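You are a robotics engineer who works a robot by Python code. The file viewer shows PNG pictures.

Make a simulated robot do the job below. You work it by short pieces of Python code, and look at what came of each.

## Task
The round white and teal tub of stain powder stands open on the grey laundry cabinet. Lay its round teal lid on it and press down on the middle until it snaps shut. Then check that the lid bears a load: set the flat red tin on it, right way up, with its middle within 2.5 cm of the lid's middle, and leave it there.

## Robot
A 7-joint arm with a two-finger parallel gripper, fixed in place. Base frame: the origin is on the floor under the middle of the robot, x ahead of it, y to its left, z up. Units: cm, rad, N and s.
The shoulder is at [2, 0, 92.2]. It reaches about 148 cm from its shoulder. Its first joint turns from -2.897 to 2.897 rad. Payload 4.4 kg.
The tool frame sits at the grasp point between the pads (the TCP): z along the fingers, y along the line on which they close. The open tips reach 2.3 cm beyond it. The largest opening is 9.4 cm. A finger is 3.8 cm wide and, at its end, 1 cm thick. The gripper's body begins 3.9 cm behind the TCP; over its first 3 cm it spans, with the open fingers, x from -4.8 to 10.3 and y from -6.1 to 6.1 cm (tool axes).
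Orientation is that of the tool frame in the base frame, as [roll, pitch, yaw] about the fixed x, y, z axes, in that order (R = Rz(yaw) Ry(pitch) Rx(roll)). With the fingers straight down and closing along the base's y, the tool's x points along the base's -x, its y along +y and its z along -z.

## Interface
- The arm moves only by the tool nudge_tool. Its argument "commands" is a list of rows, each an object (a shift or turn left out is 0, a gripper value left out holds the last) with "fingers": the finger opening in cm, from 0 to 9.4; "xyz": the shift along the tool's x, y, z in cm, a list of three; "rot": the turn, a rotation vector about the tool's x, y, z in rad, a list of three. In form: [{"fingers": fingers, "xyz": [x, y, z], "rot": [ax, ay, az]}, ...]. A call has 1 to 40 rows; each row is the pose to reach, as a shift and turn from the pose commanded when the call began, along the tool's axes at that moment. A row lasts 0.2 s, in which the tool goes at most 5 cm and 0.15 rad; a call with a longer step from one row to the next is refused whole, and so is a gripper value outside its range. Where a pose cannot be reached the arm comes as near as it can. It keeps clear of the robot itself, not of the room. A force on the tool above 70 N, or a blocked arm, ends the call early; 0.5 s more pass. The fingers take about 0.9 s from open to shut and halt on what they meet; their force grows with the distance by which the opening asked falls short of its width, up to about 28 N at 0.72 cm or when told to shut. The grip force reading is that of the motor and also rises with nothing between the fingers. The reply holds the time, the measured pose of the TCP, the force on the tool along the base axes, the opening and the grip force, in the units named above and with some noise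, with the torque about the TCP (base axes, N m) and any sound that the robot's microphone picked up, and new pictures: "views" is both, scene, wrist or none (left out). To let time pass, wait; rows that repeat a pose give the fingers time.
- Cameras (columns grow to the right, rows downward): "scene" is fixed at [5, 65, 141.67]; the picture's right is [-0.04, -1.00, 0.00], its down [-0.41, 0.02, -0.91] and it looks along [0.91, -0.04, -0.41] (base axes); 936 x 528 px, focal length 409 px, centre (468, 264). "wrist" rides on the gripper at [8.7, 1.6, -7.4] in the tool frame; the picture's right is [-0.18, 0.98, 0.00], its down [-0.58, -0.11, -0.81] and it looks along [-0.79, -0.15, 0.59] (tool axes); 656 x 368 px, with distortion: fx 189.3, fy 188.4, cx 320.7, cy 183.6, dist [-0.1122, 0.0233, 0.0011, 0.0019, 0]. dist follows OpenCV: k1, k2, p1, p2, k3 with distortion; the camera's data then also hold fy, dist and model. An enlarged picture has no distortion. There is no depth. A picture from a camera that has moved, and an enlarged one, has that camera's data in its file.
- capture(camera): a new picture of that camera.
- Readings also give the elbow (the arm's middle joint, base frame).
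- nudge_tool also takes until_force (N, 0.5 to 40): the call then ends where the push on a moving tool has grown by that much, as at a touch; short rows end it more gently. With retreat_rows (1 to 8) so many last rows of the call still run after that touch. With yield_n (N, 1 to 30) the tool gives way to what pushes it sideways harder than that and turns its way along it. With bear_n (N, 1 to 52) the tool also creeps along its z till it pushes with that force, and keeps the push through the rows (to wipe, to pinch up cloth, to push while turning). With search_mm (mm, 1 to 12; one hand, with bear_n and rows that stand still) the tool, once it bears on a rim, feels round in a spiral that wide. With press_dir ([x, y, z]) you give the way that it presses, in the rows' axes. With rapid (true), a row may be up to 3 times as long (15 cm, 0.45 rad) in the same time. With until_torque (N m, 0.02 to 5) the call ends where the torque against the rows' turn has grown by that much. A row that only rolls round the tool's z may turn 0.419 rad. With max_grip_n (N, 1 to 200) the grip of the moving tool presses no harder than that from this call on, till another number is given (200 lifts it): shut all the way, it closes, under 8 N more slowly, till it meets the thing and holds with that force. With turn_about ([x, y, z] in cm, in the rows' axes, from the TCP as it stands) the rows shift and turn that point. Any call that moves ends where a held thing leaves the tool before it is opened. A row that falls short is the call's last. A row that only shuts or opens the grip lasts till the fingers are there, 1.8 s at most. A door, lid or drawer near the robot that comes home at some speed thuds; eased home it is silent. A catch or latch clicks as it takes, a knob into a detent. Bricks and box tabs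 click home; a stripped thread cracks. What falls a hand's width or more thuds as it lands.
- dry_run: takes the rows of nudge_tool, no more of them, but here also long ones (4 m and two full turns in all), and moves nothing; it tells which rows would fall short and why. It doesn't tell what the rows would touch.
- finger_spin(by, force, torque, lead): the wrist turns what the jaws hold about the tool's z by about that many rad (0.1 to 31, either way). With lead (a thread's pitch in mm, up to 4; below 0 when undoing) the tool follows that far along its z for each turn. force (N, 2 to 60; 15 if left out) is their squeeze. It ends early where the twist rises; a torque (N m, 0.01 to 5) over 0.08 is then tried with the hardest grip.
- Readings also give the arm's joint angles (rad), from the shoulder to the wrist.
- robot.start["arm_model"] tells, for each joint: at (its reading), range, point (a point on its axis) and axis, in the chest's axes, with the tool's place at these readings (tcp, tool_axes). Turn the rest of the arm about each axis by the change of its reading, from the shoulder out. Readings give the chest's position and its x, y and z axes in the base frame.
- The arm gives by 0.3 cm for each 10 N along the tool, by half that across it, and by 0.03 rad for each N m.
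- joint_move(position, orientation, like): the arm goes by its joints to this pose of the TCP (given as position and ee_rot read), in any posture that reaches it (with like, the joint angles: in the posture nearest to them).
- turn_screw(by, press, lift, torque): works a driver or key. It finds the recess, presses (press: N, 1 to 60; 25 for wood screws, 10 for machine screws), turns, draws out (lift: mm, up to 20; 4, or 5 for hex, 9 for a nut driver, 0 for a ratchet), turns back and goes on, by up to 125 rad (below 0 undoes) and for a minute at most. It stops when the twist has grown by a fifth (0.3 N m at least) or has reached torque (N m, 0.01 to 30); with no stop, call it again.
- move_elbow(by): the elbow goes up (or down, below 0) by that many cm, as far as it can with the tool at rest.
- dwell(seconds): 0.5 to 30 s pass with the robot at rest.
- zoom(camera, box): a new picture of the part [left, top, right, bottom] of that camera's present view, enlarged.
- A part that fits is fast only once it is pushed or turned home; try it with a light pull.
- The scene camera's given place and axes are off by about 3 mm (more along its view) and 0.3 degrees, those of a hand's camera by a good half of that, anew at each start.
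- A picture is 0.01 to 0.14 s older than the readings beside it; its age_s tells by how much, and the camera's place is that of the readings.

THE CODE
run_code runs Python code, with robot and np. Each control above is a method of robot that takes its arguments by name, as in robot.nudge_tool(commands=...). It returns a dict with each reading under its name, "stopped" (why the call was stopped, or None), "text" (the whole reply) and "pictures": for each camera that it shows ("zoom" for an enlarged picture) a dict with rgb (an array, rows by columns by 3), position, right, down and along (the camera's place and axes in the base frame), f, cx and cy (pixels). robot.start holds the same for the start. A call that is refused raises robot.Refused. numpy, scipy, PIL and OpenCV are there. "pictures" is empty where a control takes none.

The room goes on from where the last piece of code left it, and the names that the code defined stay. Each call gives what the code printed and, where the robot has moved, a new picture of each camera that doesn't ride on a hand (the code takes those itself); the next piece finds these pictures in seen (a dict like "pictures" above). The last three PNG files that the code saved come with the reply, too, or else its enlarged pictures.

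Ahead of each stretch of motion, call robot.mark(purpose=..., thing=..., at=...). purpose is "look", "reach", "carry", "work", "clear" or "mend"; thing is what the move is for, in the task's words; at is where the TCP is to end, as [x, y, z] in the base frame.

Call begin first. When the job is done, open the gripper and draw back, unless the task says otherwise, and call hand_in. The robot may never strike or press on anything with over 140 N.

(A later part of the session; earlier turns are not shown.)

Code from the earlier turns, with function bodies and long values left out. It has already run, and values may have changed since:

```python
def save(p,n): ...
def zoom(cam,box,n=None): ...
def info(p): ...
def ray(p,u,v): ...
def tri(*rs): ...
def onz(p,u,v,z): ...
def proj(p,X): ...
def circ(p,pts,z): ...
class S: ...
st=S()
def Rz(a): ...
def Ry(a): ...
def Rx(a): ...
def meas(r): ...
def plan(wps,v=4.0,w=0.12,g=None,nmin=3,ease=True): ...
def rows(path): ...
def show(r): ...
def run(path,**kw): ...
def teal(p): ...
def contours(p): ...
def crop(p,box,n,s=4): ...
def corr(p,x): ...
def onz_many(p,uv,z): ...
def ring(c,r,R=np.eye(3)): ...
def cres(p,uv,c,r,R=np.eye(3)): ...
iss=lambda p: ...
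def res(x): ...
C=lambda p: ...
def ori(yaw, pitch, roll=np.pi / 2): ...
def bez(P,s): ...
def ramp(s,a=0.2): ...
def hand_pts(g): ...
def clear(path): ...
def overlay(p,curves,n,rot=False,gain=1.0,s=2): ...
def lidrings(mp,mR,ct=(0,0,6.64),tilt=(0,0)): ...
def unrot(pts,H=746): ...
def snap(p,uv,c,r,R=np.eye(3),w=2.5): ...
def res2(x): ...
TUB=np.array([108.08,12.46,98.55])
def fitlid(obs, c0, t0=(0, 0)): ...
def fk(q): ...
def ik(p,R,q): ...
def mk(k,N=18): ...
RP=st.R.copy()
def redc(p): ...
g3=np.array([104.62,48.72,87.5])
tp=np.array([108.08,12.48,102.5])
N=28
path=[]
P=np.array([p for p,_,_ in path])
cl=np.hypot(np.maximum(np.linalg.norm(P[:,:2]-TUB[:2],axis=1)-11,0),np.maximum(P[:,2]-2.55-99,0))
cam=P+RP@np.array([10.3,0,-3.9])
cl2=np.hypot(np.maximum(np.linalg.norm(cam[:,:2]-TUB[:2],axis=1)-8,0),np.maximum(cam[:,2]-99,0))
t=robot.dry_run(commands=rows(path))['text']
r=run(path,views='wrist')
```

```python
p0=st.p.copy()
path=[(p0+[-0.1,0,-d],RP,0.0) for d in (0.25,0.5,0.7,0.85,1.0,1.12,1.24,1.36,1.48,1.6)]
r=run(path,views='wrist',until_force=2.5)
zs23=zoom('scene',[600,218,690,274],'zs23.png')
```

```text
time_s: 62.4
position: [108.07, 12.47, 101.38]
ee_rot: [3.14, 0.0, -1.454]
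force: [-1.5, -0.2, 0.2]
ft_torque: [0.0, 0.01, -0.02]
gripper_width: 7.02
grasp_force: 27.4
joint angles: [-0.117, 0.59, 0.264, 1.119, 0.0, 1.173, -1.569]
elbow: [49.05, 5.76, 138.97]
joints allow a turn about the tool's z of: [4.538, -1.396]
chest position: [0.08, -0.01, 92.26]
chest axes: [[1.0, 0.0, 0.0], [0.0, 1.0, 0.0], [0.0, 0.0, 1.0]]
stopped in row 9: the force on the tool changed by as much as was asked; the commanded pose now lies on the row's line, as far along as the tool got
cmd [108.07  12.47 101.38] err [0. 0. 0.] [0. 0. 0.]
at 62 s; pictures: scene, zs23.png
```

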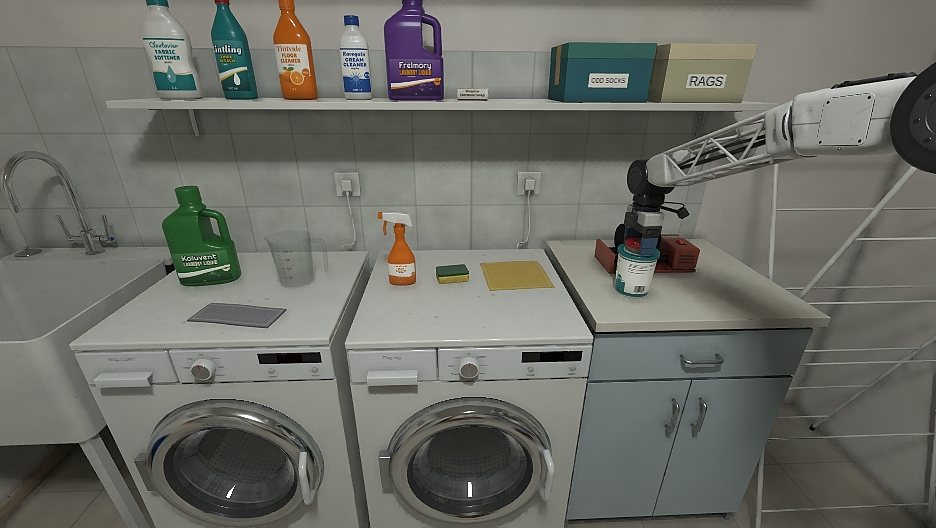

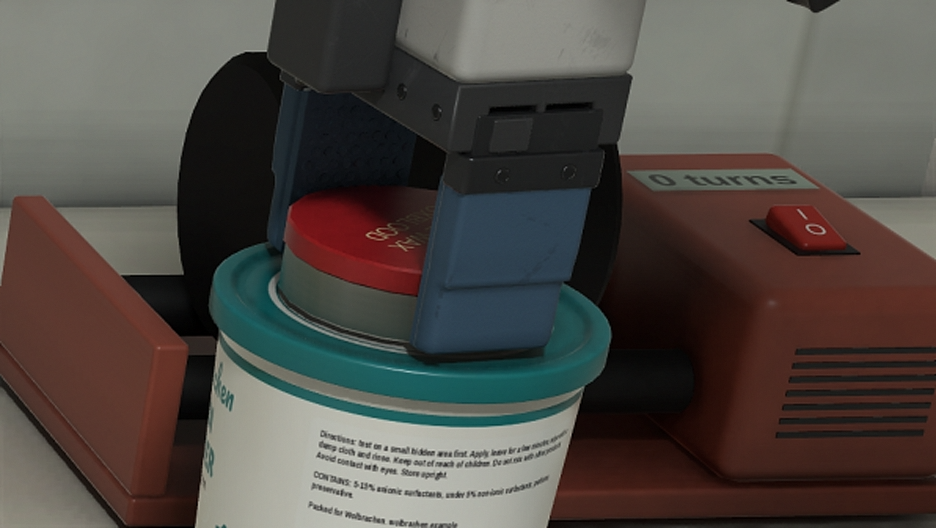

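```python
st.R=RP.copy(); p0=st.p.copy(); end=p0+[-12,-3,13]
robot.mark(purpose='clear',thing='flat red tin',at=end.tolist())
r=run([(p0,RP,9.4)]); assert r['gripper_width']>9
N=12; path=[(bez([p0,p0+[0,0,7],p0+[0,0,11],end],ramp(i/N,.35)),RP,9.4) for i in range(1,N+1)]
r=run(path,views='wrist'); w24=r['pictures']['wrist']
zs24=zoom('scene',[585,228,705,302],'zs24.png')
c=proj(C(w24),[108.08,12.47,100])[0]
zw24=zoom('wrist',[c[0]-75,c[1]-60,c[0]+75,c[1]+60],'zw24.png')
zs25=zoom('scene',[612,230,666,264],'zs25.png')
```

```text
time_s: 63.2
position: [108.07, 12.47, 101.38]
ee_rot: [3.14, 0.0, -1.454]
force: [-0.8, 0.4, -1.3]
mean force: [0.06, -0.11, 0.14]
ft_torque: [0.0, 0.02, 0.0]
gripper_width: 9.39
grasp_force: 0.1
joint angles: [-0.117, 0.59, 0.264, 1.119, 0.0, 1.173, -1.569]
elbow: [49.05, 5.76, 138.97]
joints allow a turn about the tool's z of: [4.538, -1.396]
chest position: [0.08, -0.01, 92.26]
chest axes: [[1.0, 0.0, 0.0], [0.0, 1.0, 0.0], [0.0, 0.0, 1.0]]
cmd [108.07  12.47 101.38] err [0. 0. 0.] [-0.     0.002 -0.   ]
time_s: 66.1
position: [96.04, 9.6, 114.46]
ee_rot: [3.14, 0.0, -1.454]
force: [-0.7, -0.2, 0.0]
ft_torque: [-0.01, 0.01, 0.02]
gripper_width: 9.39
grasp_force: 0.0
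joint angles: [-0.101, 0.332, 0.278, 1.318, 0.0, 1.216, -1.585]
elbow: [36.05, 3.52, 148.79]
joints allow a turn about the tool's z of: [4.538, -1.396]
chest position: [0.08, -0.01, 92.26]
chest axes: [[1.0, 0.0, 0.0], [0.0, 1.0, 0.0], [0.0, 0.0, 1.0]]
cmd [ 96.07   9.47 114.38] err [-0.03  0.13  0.08] [-0.     0.002 -0.   ]
at 66 s; pictures: scene, zs24.png, zw24.png, zs25.png
```

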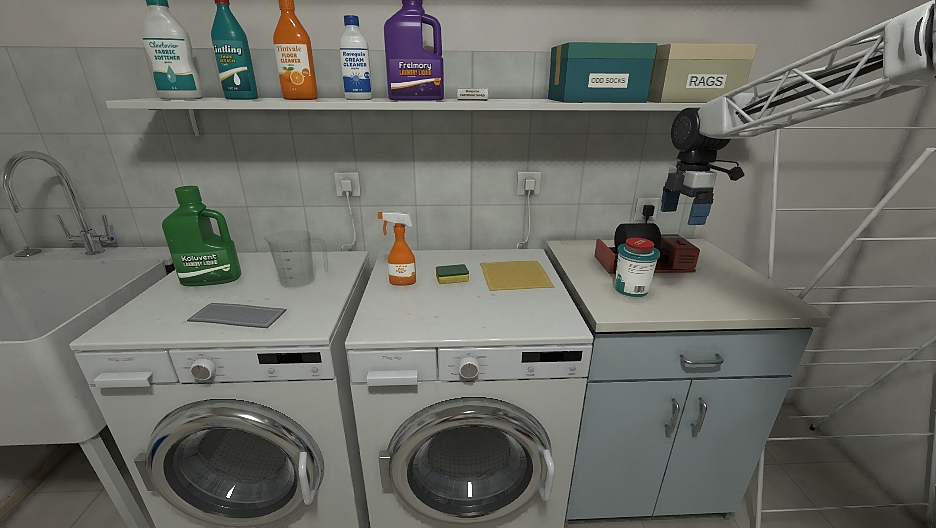

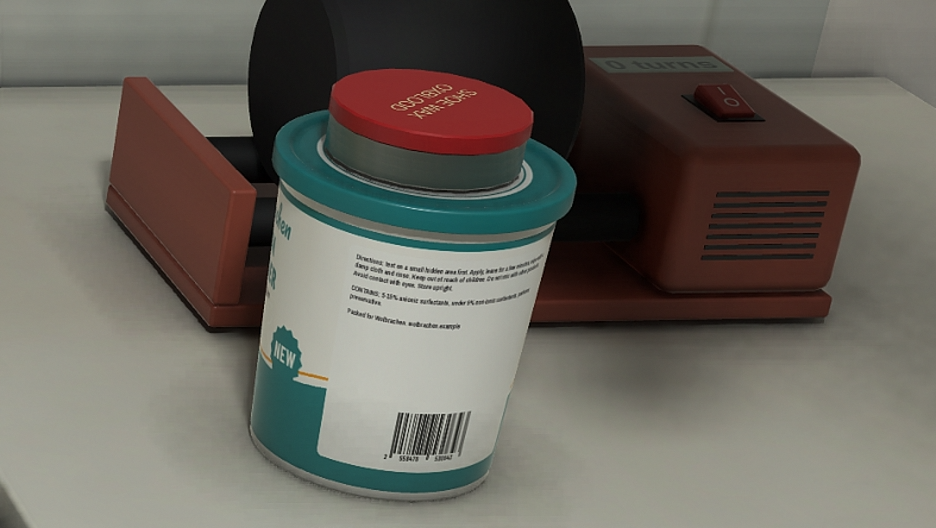

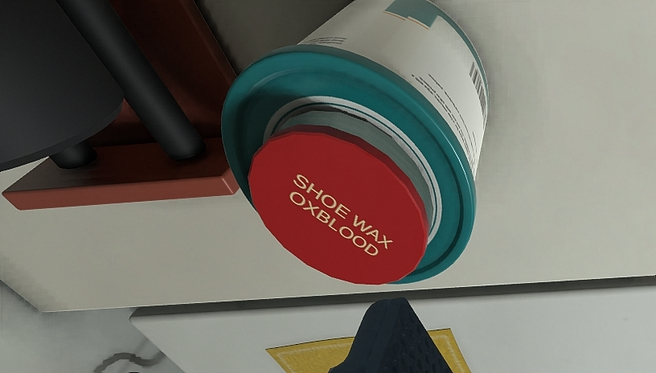

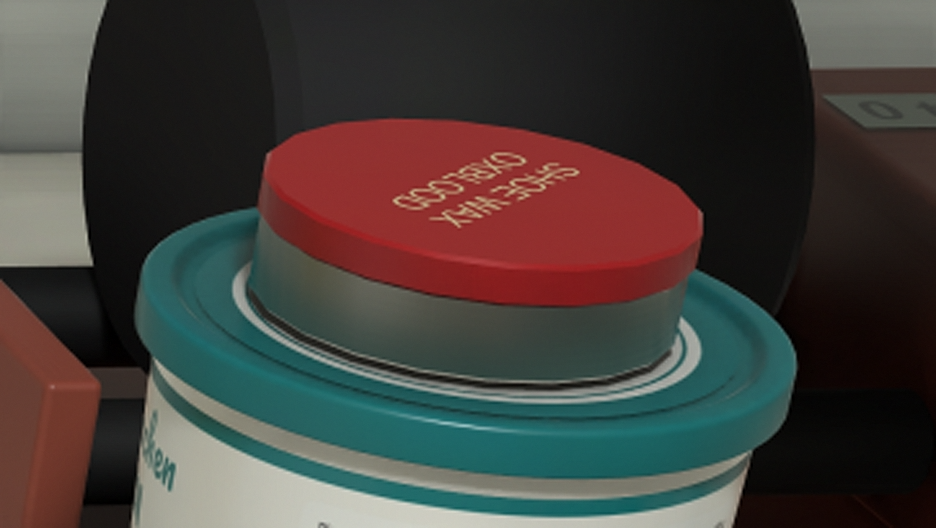

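```python
a=circ(C(zs25),[(267,160),(320,126),(410,118),(510,126),(610,151),(680,184),(703,220),(660,255),(560,268),(450,259),(340,226),(285,193)],101.08)
b=circ(C(zs25),[(232,288),(270,340),(360,381),(480,402),(590,400),(670,383),(702,350)],98.72)
print(a,b,np.linalg.norm(a[0]-b[0]))
```

```text
(array([108.23,  12.5 ]), np.float64(7.34), array([-0.03, -0.01,  0.  ,  0.06,  0.02,  0.01, -0.06, -0.08,  0.03,  0.12, -0.01, -0.07])) (array([107.94,  12.63]), np.float64(7.82), array([-0.05, -0.01,  0.13,  0.02, -0.15, -0.05,  0.11])) 0.31780497164142013
at 66 s; pictures: none, as the robot has not moved
```

Request:
hand_in()

```text
Handed in.
```

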